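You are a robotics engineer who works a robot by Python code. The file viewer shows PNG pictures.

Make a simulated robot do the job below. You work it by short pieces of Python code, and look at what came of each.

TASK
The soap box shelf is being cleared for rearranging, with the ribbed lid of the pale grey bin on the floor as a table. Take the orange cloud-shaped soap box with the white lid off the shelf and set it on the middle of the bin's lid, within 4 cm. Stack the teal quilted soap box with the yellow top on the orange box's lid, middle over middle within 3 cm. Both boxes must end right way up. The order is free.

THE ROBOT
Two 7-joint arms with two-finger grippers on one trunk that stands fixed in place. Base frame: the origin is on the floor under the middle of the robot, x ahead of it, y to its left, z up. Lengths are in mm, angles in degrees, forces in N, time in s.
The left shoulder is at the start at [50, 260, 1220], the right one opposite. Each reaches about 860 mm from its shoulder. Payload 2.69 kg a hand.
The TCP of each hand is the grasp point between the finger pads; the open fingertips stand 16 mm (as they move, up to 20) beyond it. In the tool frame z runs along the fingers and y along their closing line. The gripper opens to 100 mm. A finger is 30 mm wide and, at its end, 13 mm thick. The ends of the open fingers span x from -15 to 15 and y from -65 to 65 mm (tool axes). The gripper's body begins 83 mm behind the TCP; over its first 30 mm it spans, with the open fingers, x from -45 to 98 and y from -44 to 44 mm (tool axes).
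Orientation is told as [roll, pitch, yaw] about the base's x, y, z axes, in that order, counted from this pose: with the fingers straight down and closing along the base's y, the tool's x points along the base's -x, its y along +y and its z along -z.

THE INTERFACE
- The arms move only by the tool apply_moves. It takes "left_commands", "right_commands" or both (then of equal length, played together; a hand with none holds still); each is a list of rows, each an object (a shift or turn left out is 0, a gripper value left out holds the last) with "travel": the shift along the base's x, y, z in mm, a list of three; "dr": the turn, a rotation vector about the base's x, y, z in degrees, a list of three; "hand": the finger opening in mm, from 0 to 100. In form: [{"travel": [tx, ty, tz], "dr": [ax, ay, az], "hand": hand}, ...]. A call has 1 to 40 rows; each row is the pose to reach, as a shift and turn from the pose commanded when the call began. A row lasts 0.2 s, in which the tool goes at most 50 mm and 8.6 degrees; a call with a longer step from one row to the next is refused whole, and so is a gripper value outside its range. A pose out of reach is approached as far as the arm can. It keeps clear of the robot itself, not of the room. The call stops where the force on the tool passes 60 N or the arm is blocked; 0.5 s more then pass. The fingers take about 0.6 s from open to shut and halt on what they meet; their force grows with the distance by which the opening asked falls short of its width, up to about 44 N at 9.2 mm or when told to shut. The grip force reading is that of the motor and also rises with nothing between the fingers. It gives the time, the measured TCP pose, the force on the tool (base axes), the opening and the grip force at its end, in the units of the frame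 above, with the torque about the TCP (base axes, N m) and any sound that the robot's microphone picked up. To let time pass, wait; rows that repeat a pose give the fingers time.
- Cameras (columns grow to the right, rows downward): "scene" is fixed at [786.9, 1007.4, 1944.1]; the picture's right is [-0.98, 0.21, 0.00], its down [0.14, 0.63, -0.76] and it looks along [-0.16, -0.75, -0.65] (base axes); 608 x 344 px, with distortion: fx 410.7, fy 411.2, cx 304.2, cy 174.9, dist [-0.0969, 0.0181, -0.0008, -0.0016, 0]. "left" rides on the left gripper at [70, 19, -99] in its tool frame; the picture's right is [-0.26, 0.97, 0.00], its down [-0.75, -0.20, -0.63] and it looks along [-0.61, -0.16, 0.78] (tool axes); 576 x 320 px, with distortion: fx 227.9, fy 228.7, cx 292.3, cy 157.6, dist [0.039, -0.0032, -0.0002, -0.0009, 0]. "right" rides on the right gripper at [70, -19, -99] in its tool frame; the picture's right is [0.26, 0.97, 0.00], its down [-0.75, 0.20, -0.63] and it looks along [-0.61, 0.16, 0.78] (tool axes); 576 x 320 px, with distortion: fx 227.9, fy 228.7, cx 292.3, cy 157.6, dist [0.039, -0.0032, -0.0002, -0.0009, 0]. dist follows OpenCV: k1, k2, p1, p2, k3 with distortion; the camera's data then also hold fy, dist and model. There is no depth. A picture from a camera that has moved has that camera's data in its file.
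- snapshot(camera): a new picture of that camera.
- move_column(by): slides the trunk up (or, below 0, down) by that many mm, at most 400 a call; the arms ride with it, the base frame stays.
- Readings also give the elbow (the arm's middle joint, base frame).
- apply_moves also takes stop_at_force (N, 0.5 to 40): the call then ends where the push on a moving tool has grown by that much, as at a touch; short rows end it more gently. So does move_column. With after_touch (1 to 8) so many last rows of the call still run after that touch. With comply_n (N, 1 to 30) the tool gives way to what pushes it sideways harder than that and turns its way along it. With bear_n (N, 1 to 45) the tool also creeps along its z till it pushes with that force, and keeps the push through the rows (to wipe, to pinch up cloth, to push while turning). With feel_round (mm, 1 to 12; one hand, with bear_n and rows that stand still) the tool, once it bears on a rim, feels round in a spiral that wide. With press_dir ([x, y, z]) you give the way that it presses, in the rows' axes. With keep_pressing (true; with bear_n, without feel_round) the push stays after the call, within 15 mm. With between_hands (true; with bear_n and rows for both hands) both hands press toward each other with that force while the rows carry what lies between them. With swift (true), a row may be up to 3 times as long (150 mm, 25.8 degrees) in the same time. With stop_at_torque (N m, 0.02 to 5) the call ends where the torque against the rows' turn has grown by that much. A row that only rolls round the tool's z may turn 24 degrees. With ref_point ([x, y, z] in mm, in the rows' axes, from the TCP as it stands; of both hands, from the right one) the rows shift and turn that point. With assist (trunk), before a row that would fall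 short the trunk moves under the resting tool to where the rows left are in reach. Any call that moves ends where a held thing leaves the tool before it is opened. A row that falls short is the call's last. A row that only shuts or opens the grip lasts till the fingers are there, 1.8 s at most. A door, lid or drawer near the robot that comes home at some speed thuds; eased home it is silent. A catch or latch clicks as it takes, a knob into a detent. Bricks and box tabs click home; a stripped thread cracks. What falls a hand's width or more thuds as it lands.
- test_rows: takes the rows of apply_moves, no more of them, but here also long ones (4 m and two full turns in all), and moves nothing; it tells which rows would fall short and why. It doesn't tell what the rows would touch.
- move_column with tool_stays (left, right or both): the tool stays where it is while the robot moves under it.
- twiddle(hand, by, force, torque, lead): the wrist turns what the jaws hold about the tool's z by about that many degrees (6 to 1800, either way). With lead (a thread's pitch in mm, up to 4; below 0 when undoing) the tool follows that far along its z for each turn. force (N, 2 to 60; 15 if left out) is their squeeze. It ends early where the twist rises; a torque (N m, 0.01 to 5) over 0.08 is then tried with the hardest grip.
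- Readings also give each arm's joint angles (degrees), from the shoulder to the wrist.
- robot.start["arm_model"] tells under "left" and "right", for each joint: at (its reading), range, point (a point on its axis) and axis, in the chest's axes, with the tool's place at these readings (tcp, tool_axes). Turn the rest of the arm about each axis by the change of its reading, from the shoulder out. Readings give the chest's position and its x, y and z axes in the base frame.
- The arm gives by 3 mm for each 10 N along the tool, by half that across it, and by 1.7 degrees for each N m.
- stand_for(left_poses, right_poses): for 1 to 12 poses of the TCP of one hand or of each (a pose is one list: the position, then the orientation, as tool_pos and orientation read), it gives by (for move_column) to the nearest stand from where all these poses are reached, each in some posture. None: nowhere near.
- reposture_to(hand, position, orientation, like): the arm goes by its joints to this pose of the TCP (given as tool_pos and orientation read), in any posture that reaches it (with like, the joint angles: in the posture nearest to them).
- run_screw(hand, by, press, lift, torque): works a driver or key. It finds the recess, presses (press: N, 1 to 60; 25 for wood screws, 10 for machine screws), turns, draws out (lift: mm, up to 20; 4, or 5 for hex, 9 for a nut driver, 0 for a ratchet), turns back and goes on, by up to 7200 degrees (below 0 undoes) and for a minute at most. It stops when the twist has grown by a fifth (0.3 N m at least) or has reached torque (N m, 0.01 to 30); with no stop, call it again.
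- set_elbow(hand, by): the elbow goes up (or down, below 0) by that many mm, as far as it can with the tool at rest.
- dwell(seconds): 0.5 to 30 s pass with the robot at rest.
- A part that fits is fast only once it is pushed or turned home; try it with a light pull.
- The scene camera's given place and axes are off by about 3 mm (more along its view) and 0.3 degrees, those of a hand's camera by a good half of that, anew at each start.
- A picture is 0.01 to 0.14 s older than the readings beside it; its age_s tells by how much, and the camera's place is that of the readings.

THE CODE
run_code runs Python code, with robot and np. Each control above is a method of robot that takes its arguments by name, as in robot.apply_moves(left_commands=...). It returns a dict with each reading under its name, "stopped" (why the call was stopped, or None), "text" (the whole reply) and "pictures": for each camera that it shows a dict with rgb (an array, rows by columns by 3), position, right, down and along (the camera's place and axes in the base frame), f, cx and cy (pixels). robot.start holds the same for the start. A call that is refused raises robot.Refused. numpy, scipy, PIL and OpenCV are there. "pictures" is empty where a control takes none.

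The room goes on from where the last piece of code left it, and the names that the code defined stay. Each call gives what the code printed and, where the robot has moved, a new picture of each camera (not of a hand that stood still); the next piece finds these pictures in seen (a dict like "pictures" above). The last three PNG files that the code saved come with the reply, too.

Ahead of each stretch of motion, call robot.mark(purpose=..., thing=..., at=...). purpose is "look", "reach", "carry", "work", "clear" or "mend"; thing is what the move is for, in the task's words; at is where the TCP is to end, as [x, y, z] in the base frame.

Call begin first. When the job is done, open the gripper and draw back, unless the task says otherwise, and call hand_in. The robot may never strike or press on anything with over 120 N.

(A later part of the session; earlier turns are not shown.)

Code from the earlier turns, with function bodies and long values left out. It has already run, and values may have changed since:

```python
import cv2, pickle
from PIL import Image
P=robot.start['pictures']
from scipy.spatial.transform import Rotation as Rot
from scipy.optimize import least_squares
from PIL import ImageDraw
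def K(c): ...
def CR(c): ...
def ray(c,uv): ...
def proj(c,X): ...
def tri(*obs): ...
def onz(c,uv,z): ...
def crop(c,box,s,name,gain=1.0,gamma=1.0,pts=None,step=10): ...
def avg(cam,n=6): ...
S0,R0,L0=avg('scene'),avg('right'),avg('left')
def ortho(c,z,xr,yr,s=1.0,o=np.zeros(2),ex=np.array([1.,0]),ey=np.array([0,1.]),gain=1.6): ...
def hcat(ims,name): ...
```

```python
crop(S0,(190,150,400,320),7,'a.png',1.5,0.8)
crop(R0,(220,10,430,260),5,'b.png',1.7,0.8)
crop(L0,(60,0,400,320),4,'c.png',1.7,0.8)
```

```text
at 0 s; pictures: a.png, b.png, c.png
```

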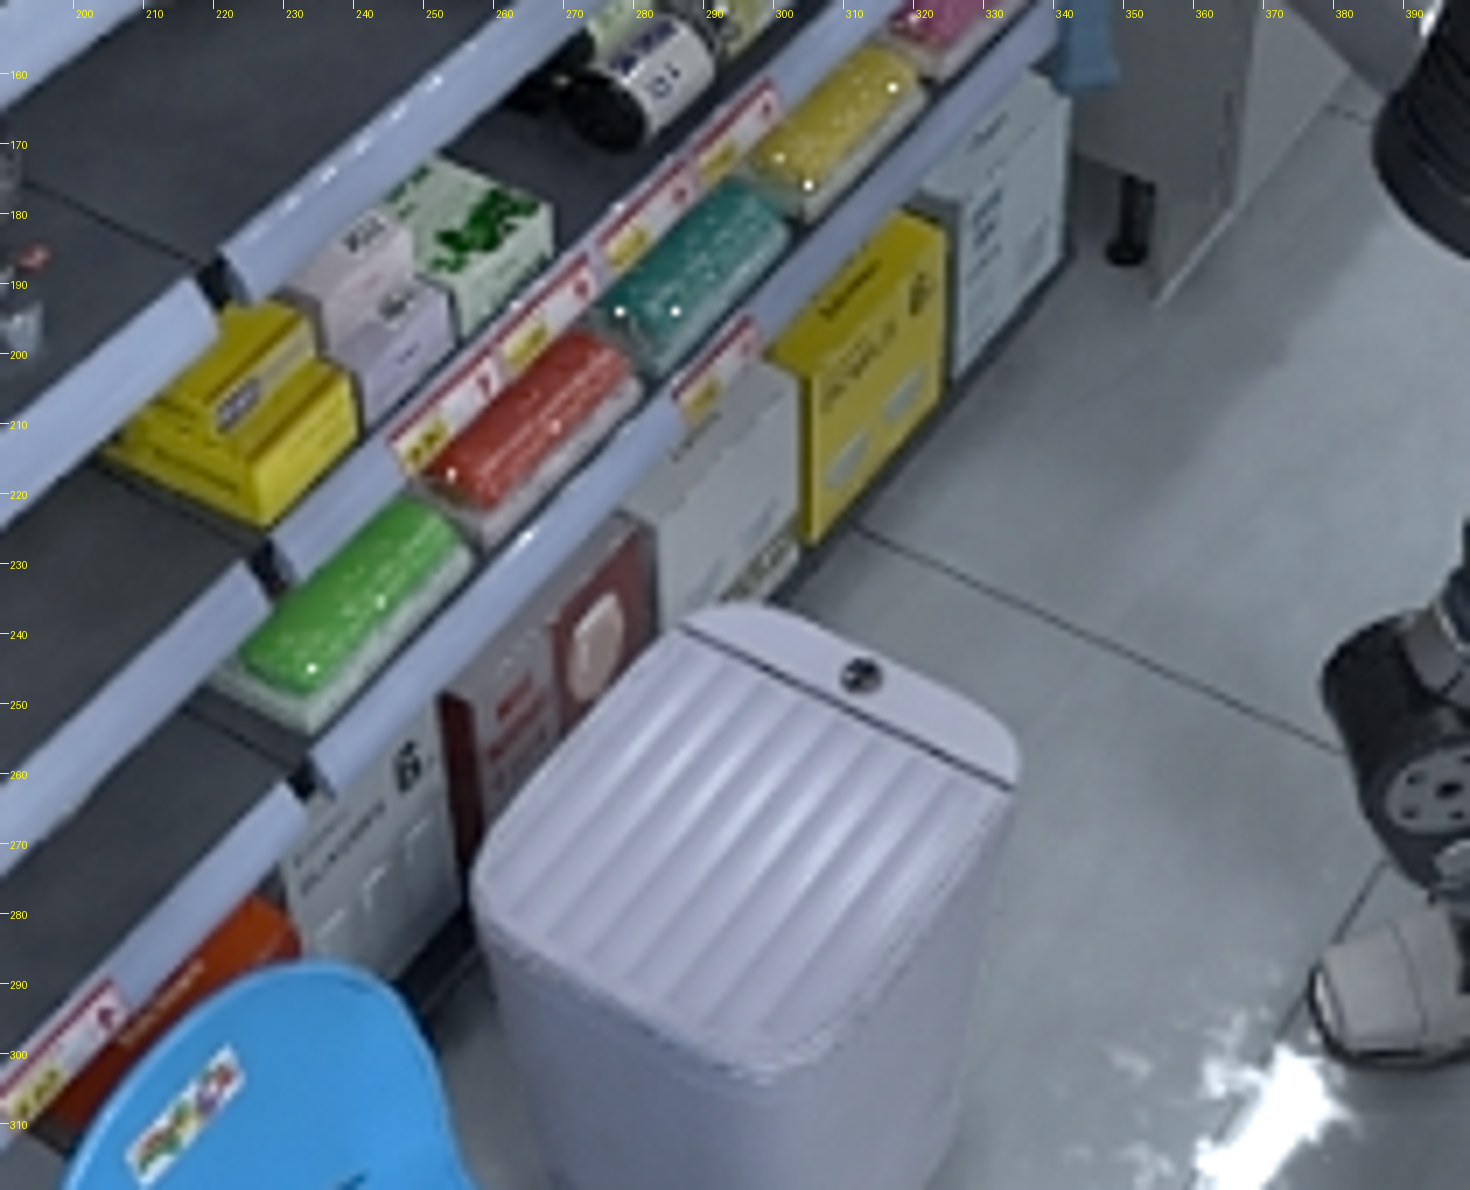

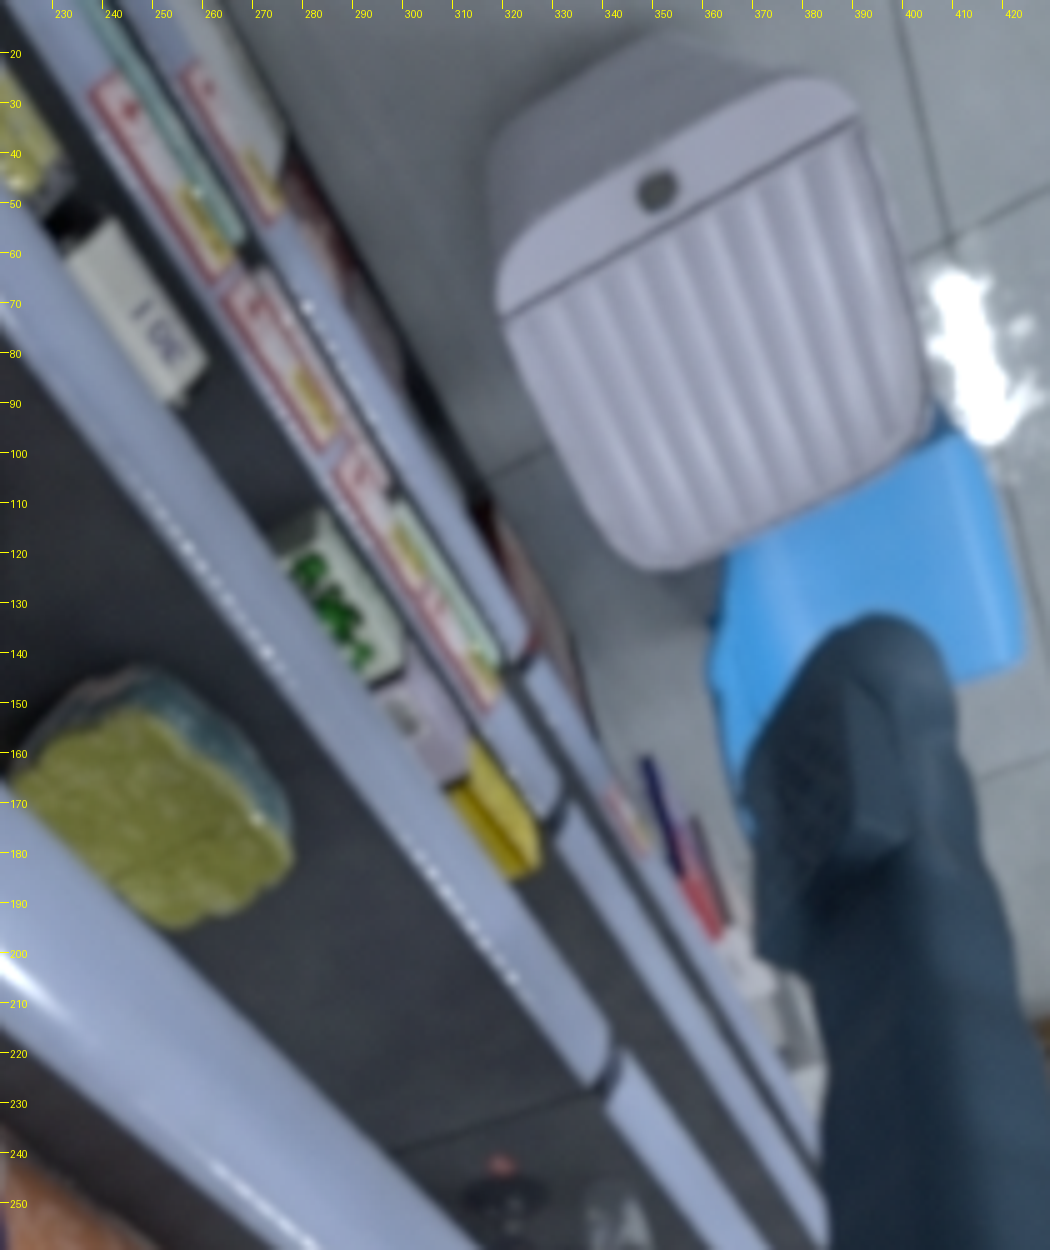

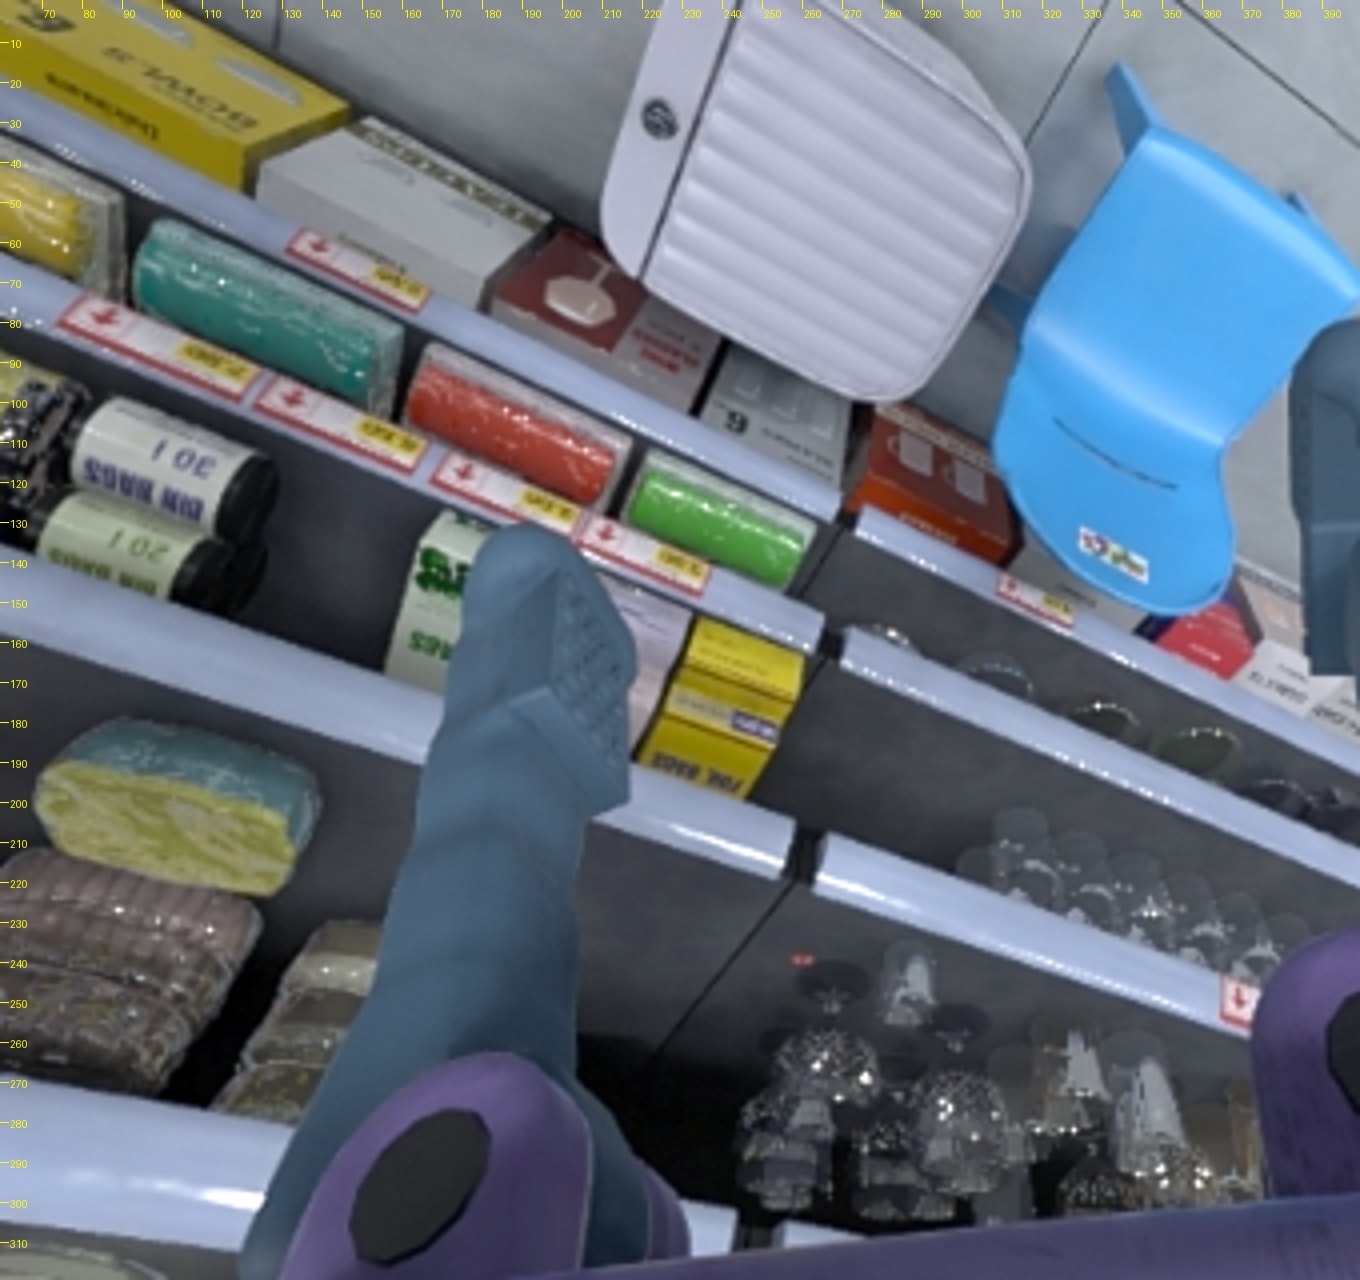

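```python
fS=lambda X,Y:(190+X/7-.5,150+Y/7-.5); fR=lambda X,Y:(220+X/5-.5,10+Y/5-.5); fL=lambda X,Y:(60+X/4-.5,Y/4-.5); fS2=lambda X,Y:(130+X/6-.5,30+Y/6-.5)
F={'button':(fS(862,676),fR(657,191),fL(659,119)),
'reddot':(fS(34,257),fR(502,1165),fL(802,960)),
'lidA':(fS(681,626),fR(503,319),fL(638,278)),
'lidB':(fS(1014,790),fR(857,119),None),
'railTopR':(fS(220,246),fR(590,1084),fL(783,877)),
'railTopL':(fS(194,279),fR(606,1106),fL(815,886)),
'railBotR':(fS(246,299),fR(610,1030),fL(795,820)),
'railBotL':(fS(219,331),fR(626,1048),fL(827,832)),
'r2TopR':(fS(272,541),fR(542,820),fL(813,655)),
'r2TopL':(fS(246,562),fR(555,845),fL(842,664)),
'y4':(fS(425,445),None,fL(683,568)),'y3':(fS(527,343),fR(405,545),fL(550,508)),
'y2':(fS(626,245),fR(314,400),fL(387,436)),'y1':(fS(716,160),fR(205,222),fL(213,364)),
'a4':(fS(486,383),fR(435,605),fL(607,535)),'a3':(fS(582,288),fR(362,470),fL(463,472)),
'a2':(fS(678,195),fR(257,300),fL(291,397)),'a1':(fS(765,103),fR(127,105),fL(105,317)),
'y0':(fS(703,398),fR(262,180),fL(398,285)),'a0':(fS(745,341),fR(205,88),fL(316,246)),
'sticker':(fS(185,1115),None,fL(1113,554)),
'upBotR':(fS2(524,688),None,fL(737,1212)),'upBotL':(fS2(498,715),None,fL(778,1222))}
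def adj(c,p):
    d=dict(c);Rm=Rot.from_rotvec(p[3:],degrees=True).as_matrix()
    d['position']=c['position']+p[:3]
    for k in('right','down','along'):d[k]=Rm@c[k]
    return d
C0=(S0,R0,L0);names=list(F)
X0=np.array([tri(*[(c,uv) for c,uv in zip(C0,F[n]) if uv])[0] for n in names])
def res(p):
    cs=[adj(c,p[6*i:6*i+6]) for i,c in enumerate(C0)];X=p[18:].reshape(-1,3);r=[]
    for i,c in enumerate(cs):
        U=proj(c,X)
        for j,n in enumerate(names):
            if F[n][i]: r+=list((U[j]-F[n][i])/0.45)
    r+=list(p[:18]/np.array([4]*3+[.3]*3+([2.2]*3+[.25]*3)*2))
    return np.array(r)
sol=least_squares(res,np.r_[np.zeros(18),X0.ravel()],loss='soft_l1',f_scale=2)
with np.printoptions(precision=2): print(sol.x[:18].reshape(3,6), np.sqrt(np.mean(sol.fun**2)))
S1,R1,L1=[adj(c,sol.x[6*i:6*i+6]) for i,c in enumerate(C0)]
for n in names: print(n,tri(*[(c,uv) for c,uv in zip((S1,R1,L1),F[n]) if uv]))
```

```text
[[-2.9  -0.57 -0.89 -0.12 -0.15 -0.49]
 [ 0.93 -1.58 -0.23 -0.22  0.27  0.04]
 [-0.09  1.79  0.5   0.35 -0.04 -0.07]] 0.7504893058729717
button (array([ 466.8, -243.1,  406.5]), [0.0, 0.1, 0.2])
reddot (array([ 943.1, -240.3,  889.2]), [0.3, 0.4, 0.3])
lidA (array([ 579.2, -318.8,  402.8]), [0.1, 0.1, 0.3])
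lidB (array([ 390.7, -127.9,  402.5]), [0.2, 0.3])
railTopR (array([ 841.9, -219.6,  893. ]), [0.5, 0.4, 0.8])
railTopL (array([ 858.9, -201.7,  891.2]), [0.3, 0.6, 0.2])
railBotR (array([ 829.8, -208.5,  860.3]), [1.0, 0.5, 1.1])
railBotL (array([ 847.2, -190.5,  858.2]), [0.6, 0.6, 0.5])
r2TopR (array([ 844. , -219.2,  661.2]), [0.7, 0.3, 0.6])
r2TopL (array([ 861. , -200.7,  663.8]), [0.5, 0.9, 0.4])
y4 (array([ 742.2, -298.1,  641.9]), [0.4, 0.5])
y3 (array([ 664.3, -378.4,  637.5]), [0.2, 0.6, 0.8])
y2 (array([ 582.3, -458.7,  639.5]), [0.2, 0.3, 0.7])
y1 (array([ 504.4, -537.4,  638.1]), [0.2, 0.3, 0.7])
a4 (array([ 697.8, -346.1,  640.1]), [0.5, 0.5, 0.6])
a3 (array([ 619.1, -420.4,  641.5]), [0.2, 0.6, 0.4])
a2 (array([ 537.4, -502.9,  639.5]), [0.3, 0.7, 0.4])
a1 (array([ 459.6, -582.7,  642.2]), [0.5, 0.3, 1.3])
y0 (array([ 525.7, -515.8,  427.4]), [0.4, 0.4, 0.3])
a0 (array([ 481.6, -562.8,  430.8]), [0.2, 0.2, 0.5])
sticker (array([937.2,  54.7, 484.8]), [0.2, 0.2])
upBotR (array([ 830.8, -210.8, 1091.8]), [0.2, 0.3])
upBotL (array([ 847.7, -194.8, 1089.7]), [0.6, 1.4])
at 0 s; pictures: none, as the robot has not moved
```

```python
th=np.radians(45.1); ea=np.array([np.cos(th),np.sin(th)]); eb=np.array([-np.sin(th),np.cos(th)])  # a along shelf (to robot's left/front), b out of the shelf
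O=np.array([830,-209.])
def sh(X): X=np.array(X,float); d=X[...,:2]-O; return np.stack([d@ea,d@eb,X[...,2]],-1)
def bs(a,b,z): return np.r_[O+a*ea+b*eb,z]
for n in names: print(n,sh(tri(*[(c,uv) for c,uv in zip((S1,R1,L1),F[n]) if uv])[0]))
print('rsh',sh([50,-260,1220]),'lsh',sh([50,260,1220]),'rtcp',sh([386.6,-480.2,1192]),'ltcp',sh([445,-15,1164]))
hcat([ortho(c,932,(-600,-230),(-220,20),1.7,O,ea,eb) for c in (S1,R1,L1)],'a.png')
hcat([ortho(c,890,(-600,-230),(-220,20),1.7,O,ea,eb) for c in (S1,R1,L1)],'b.png')
hcat([ortho(c,406,(-340,80),(60,420),1.5,O,ea,eb) for c in (S1,R1,L1)],'c.png')
```

```text
button [-280.5  233.2  406.5]
reddot [  57.7 -102.2  889.2]
lidA [-254.9  100.1  402.8]
lidB [-252.7  368.4  402.5]
railTopR [  0.9 -15.9 893. ]
railTopL [ 25.6 -15.4 891.2]
railBotR [  0.3   0.5 860.3]
railBotL [ 25.2   0.9 858.2]
r2TopR [  2.7 -17.1 661.2]
r2TopL [ 27.7 -16.1 663.8]
y4 [-125.1   -0.7  641.9]
y3 [-237.    -2.2  637.5]
y2 [-351.7   -0.8  639.5]
y1 [-462.5   -1.2  638.1]
a4 [-190.4   -3.2  640.1]
a3 [-298.6    0.2  641.5]
a2 [-414.7   -0.2  639.5]
a1 [-526.2   -1.4  642.2]
y0 [-432.1   -1.1  427.4]
a0 [-496.5   -2.9  430.8]
sticker [262.5 110.2 484.8]
upBotR [  -0.7   -1.8 1091.8]
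upBotL [  22.5   -2.5 1089.7]
rsh [-586.7  516.5 1220. ] lsh [-218.4  883.6 1220. ] rtcp [-505.1  122.6 1192. ] ltcp [-134.3  409.6 1164. ]
at 0 s; pictures: a.png, b.png, c.png
```

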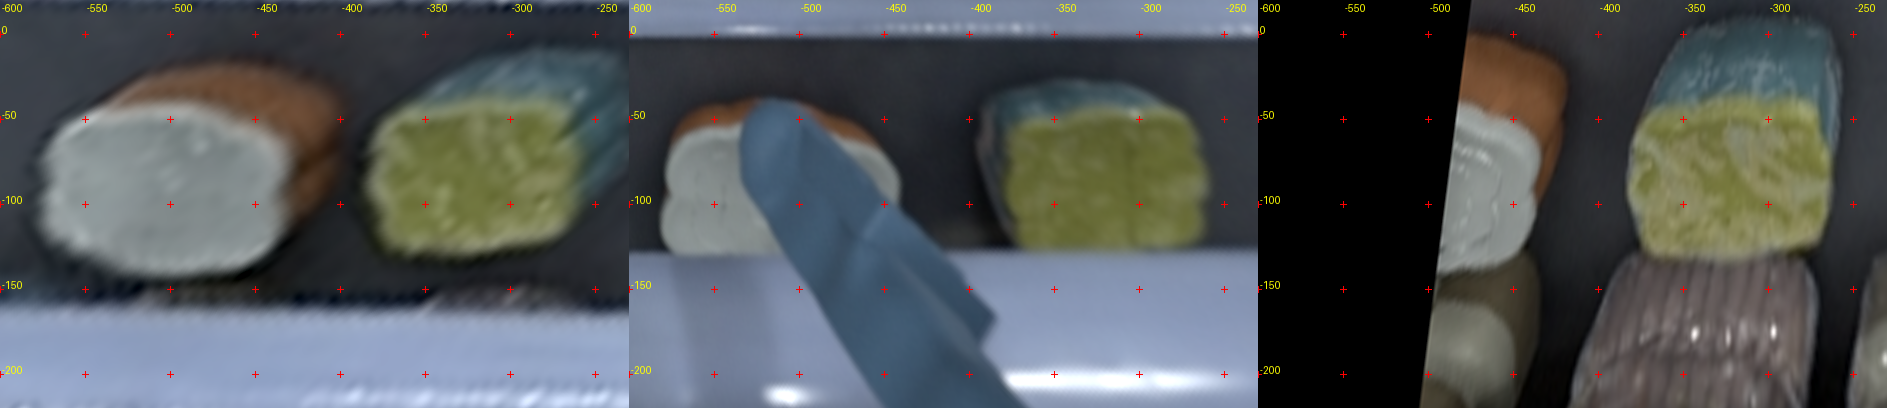

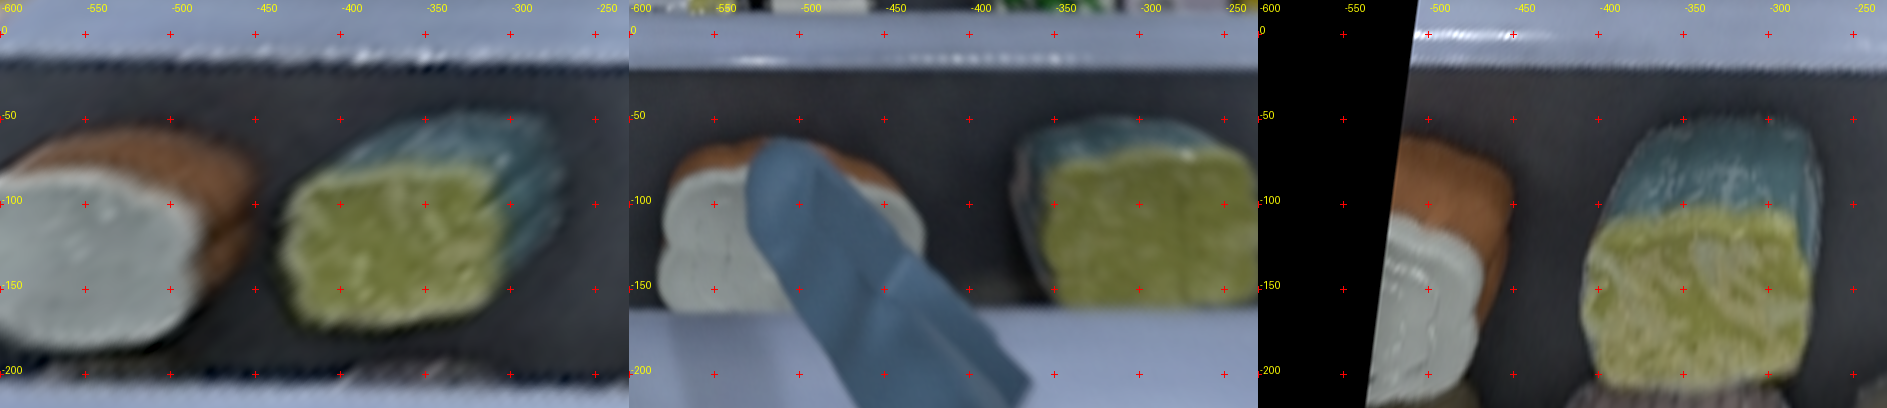

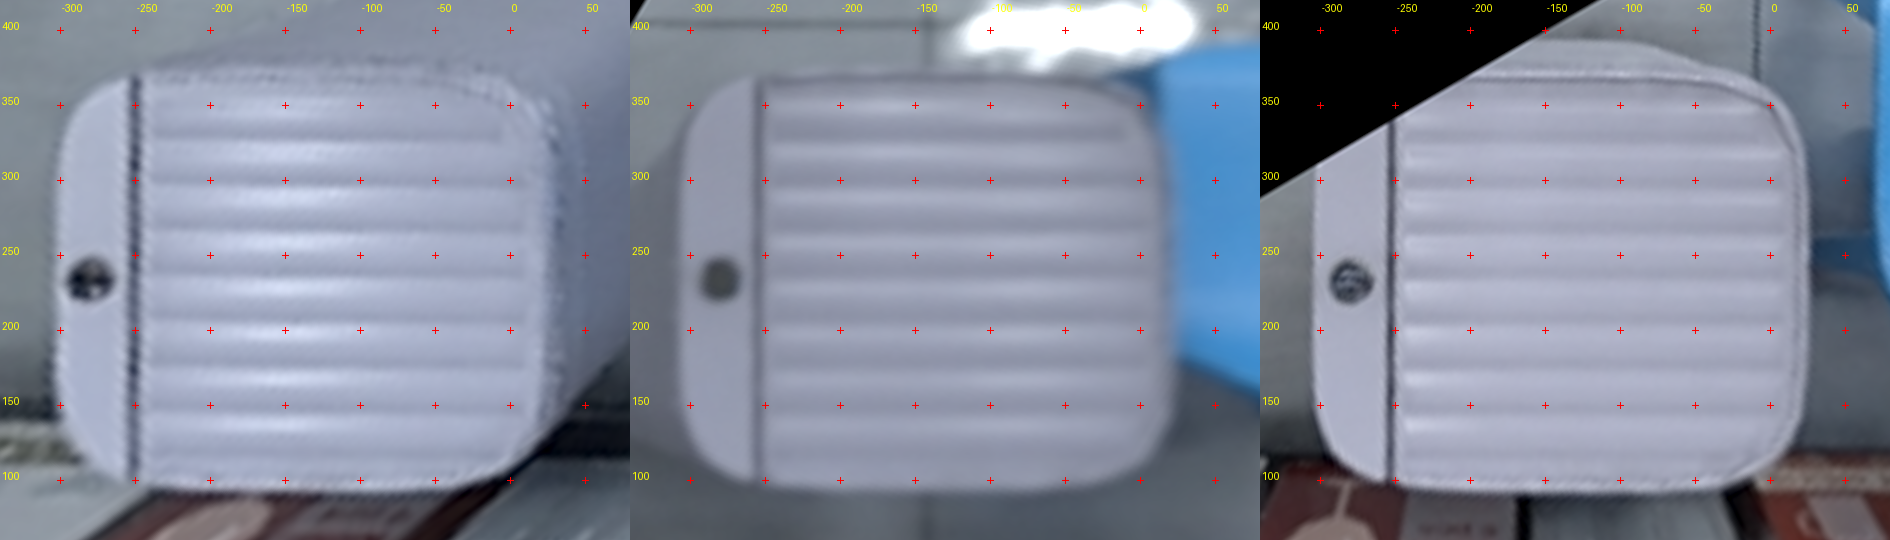

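```python
crop(R0,(80,60,490,320),4,'a.png',2.4,0.8)
crop(L0,(100,60,510,320),4,'b.png',2.4,0.8)
crop(S0,(290,0,400,175),8,'c.png',1.8,0.7)
```

```text
at 0 s; pictures: a.png, b.png, c.png
```

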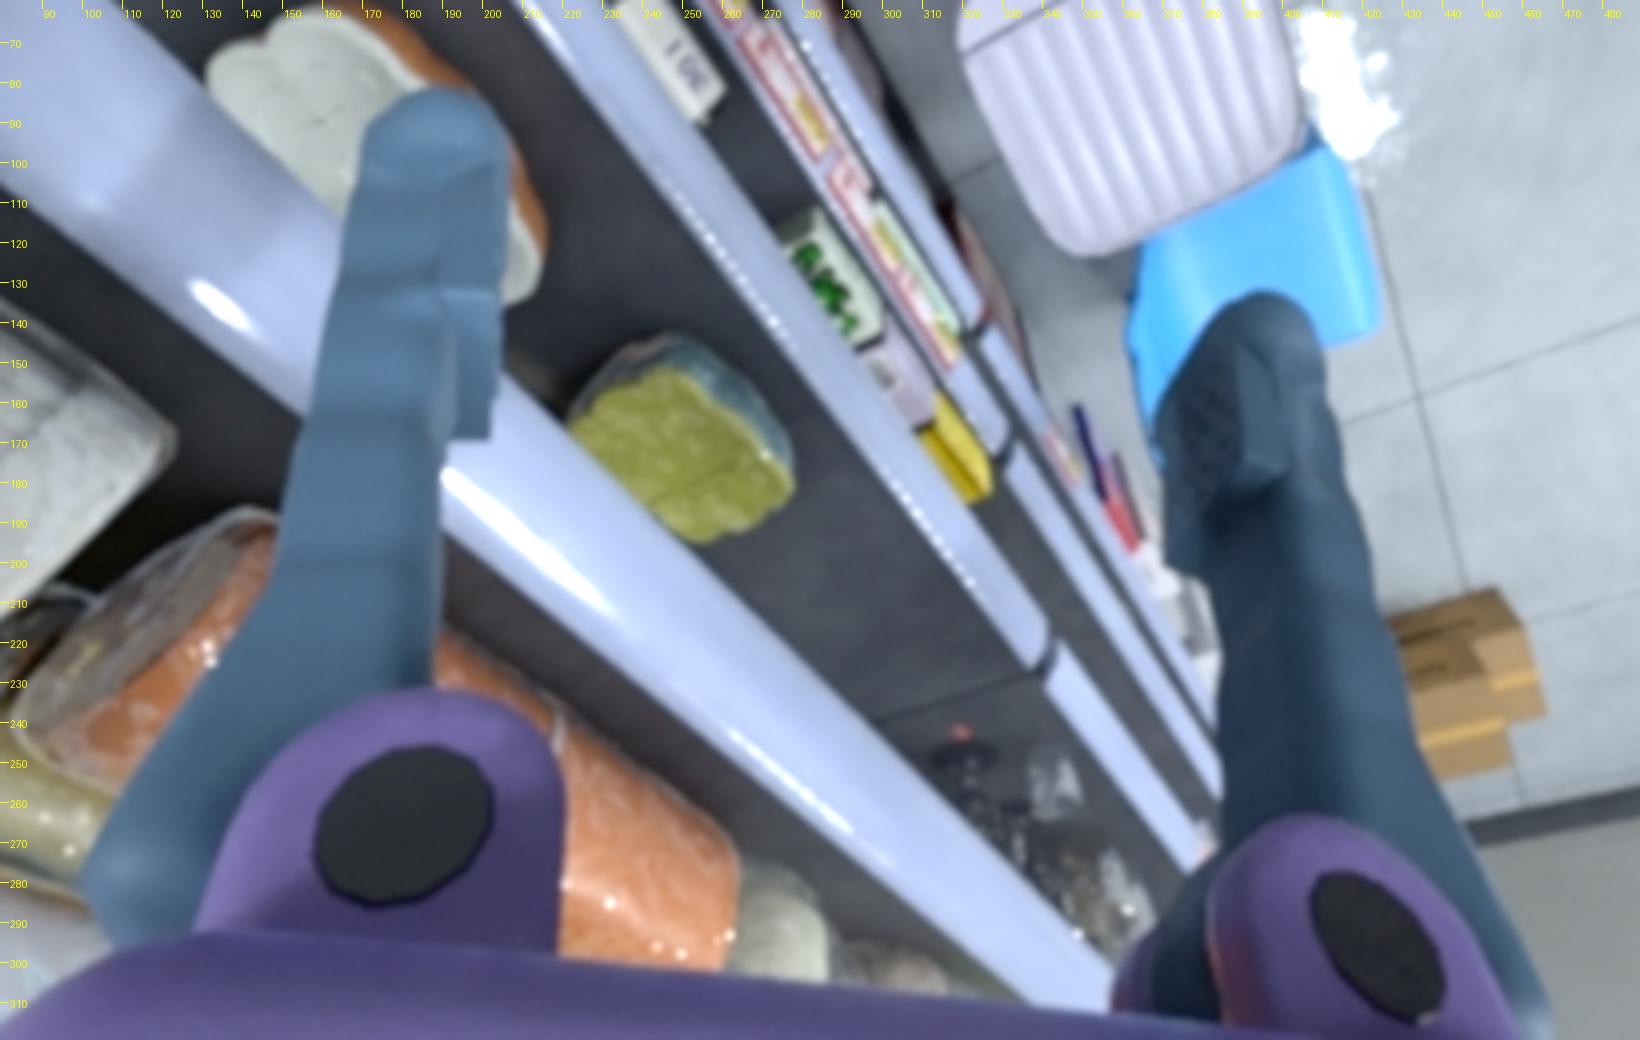

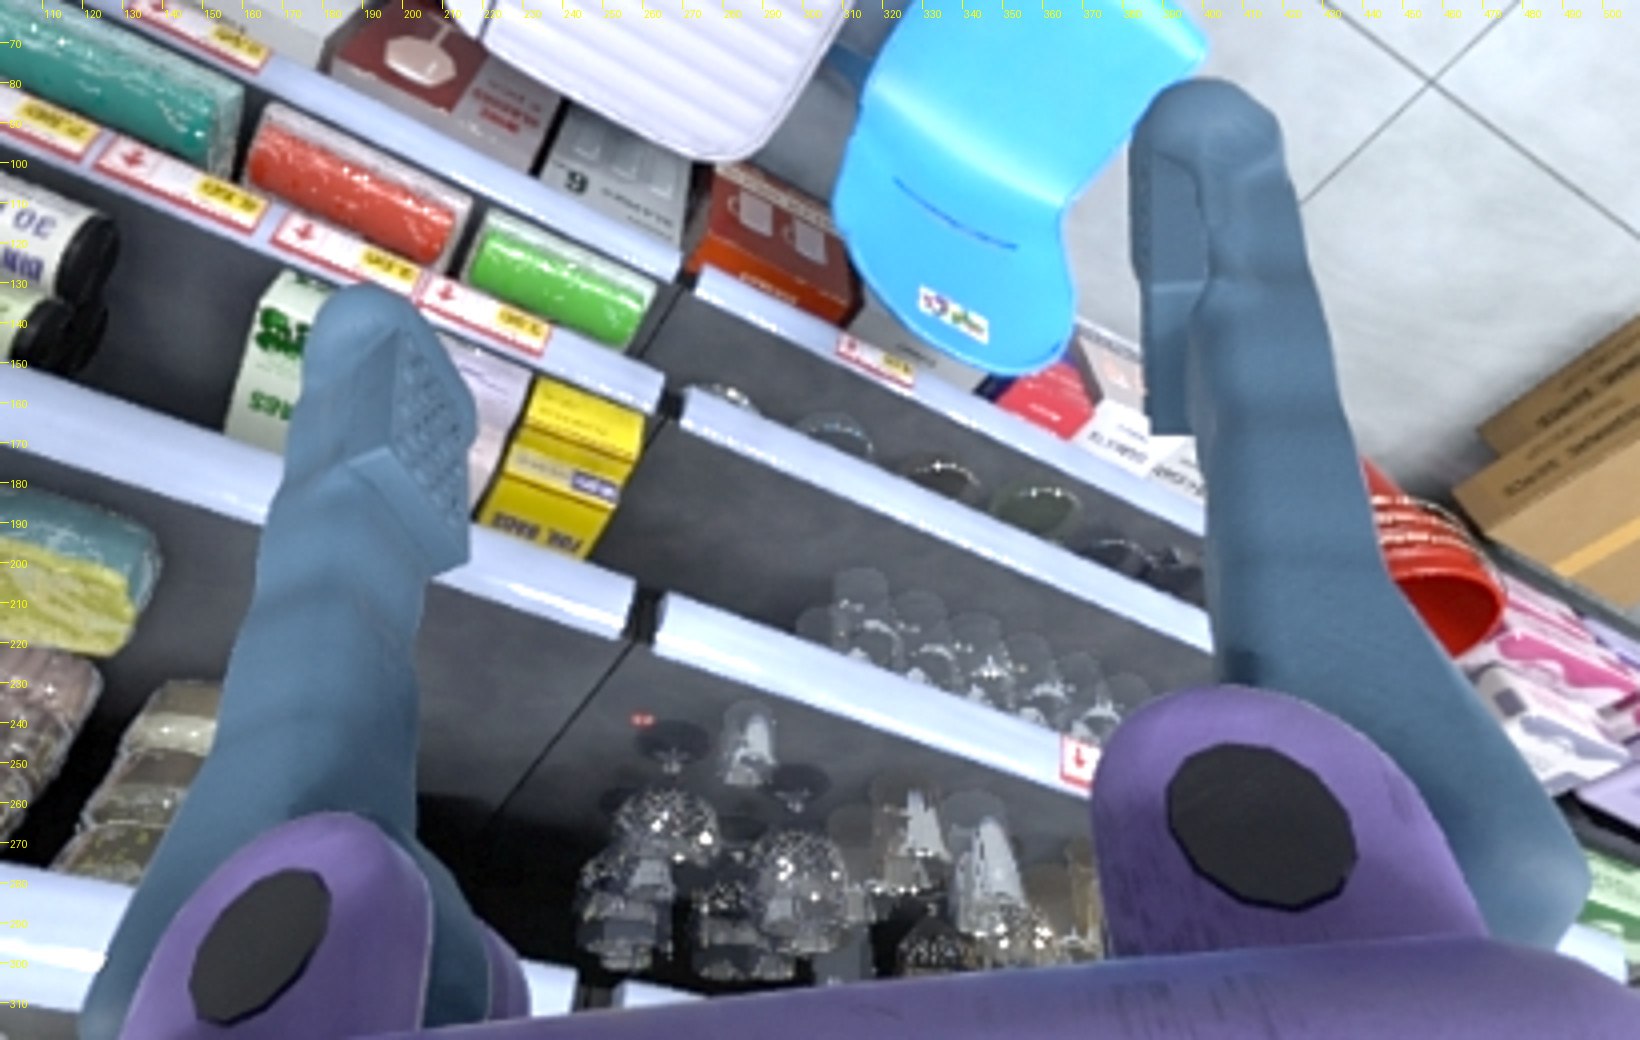

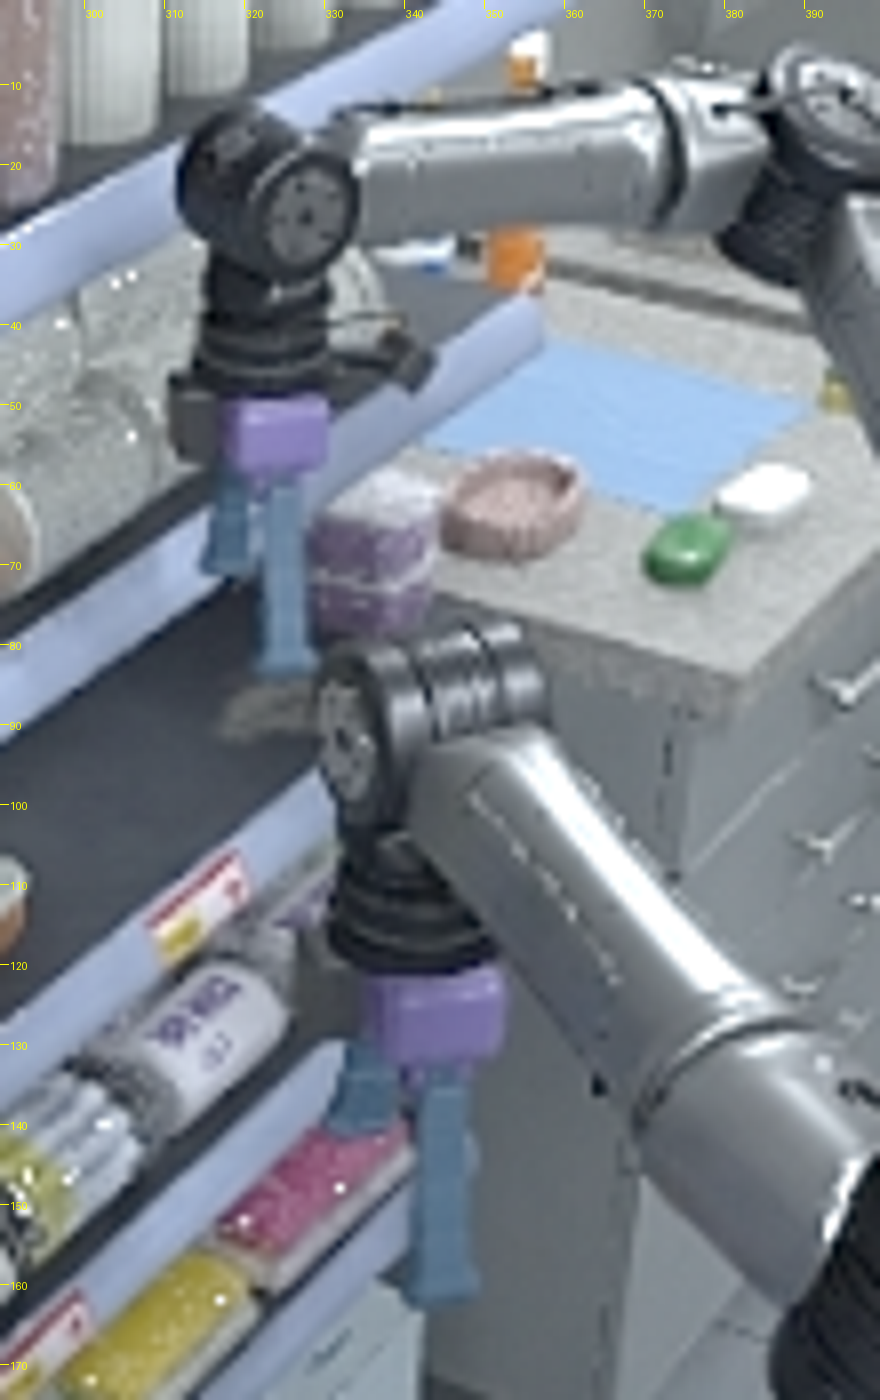

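```python
RT0=np.diag([-1.,1,-1])
def Rtool(o): return Rot.from_euler('xyz',o,degrees=True).as_matrix()@RT0
def ori(Rm): return Rot.from_matrix(Rm@RT0.T).as_euler('xyz',degrees=True)
def intool(c,p,o):
    Rm=Rtool(o);d=dict(c);d['position']=Rm.T@(c['position']-p)
    for k in('right','down','along'):d[k]=Rm.T@c[k]
    return d
Lt=intool(L1,np.array(robot.start['left_tool_pos']),robot.start['left_orientation'])
Lm=dict(Lt)
for k in('position','right','down','along'):Lm[k]=Lt[k]*[1,-1,1]
g=lambda X,Y:(100+X/4-.5,60+Y/4-.5)
for n,l,r in[('pad rear+',(388,447),(1152,287)),('pad rear-',(468,562),(1152,434)),('pad tip+',(396,325),(1142,152)),('pin',(260,947),(1262,826)),('padbase',(350,462),(1200,287))]:
    print(n,tri((Lm,g(*l)),(Lt,g(*r))))
print(Lt['position'])
# right hand outline on plane y=-480
g2=lambda X,Y:(290+X/8-.5,Y/8-.5)
for n,uv,y in[('cam',(437,360),-499),('camlow',(420,392),-499),('camtop',(395,328),-499),('box',(168,375),-480),('boxlow',(172,450),-480),('wristL',(177,185),-480),('wristtop',(245,100),-480),('tip',(285,675),-425),('bodyL',(192,365),-480),('bodyR',(335,365),-480)]:
    o,d=ray(S1,g2(*uv));X=o+d*(y-o[1])/d[1];print(n,RT0@(X-robot.start['right_tool_pos']))
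# goods behind
g3=lambda X,Y:(X/6-.5,120+Y/6-.5)
for n,uv in[('brown bottom',(200,492)),('brown r',(240,550)),('pink bottom l',(410,552)),('pink bottom r',(745,640)),('third',(860,662))]:
    print(n,sh(onz(L1,g3(*uv),890)),sh(onz(L1,g3(*uv),900)))
for uv in[(317,91),(322,92),(328,91),(319,85)]: print('thing right',sh(onz(S1,uv,890)))
ortho(S1,890,(-1100,50),(-350,80),1.4,O,ea,eb,2.2).save('a.png')
ortho(L1,890,(-700,50),(-450,80),1.6,O,ea,eb,2.2).save('b.png')
ortho(R1,890,(-900,50),(-300,80),1.6,O,ea,eb,2.2).save('c.png')
```

```text
pad rear+ (array([-0.8, 51.6, -3.6]), [0.7, 0.7])
pad rear- (array([-24.6,  51.2,  -4.7]), [0.4, 0.4])
pad tip+ (array([ 0.9, 59.7, 26.5]), [0.7, 0.8])
pin (array([  2.2,  37.7, -68.7]), [1.0, 1.2])
padbase (array([-0.5, 56.3, -5.9]), [0.9, 1.0])
[ 69.6  21.8 -98.4]
cam [102.2 -18.8 -99.8]
camlow [ 94.2 -18.8 -83.6]
camtop [  79.4  -18.8 -118.4]
box [ -40.7    0.2 -112.5]
boxlow [-38.5   0.2 -73.5]
wristL [ -36.9    0.2 -205.9]
wristtop [  -4.7    0.2 -243.6]
tip [ 7.2 55.2 26.9]
bodyL [ -28.8    0.2 -116.5]
bodyR [  43.5    0.2 -110. ]
brown bottom [-477.4 -202.1  890. ] [-469.1 -184.   900. ]
brown r [-467.4 -237.6  890. ] [-459.3 -218.5  900. ]
pink bottom l [-411.2 -209.1  890. ] [-404.7 -190.7  900. ]
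pink bottom r [-289.7 -214.5  890. ] [-286.5 -196.   900. ]
third [-243.9 -209.4  890. ] [-241.9 -191.   900. ]
thing right [-839.8  -86.3  890. ]
thing right [-844.5  -58.5  890. ]
thing right [-870.7  -37.2  890. ]
thing right [-902.8 -111.4  890. ]
at 0 s; pictures: a.png, b.png, c.png
```

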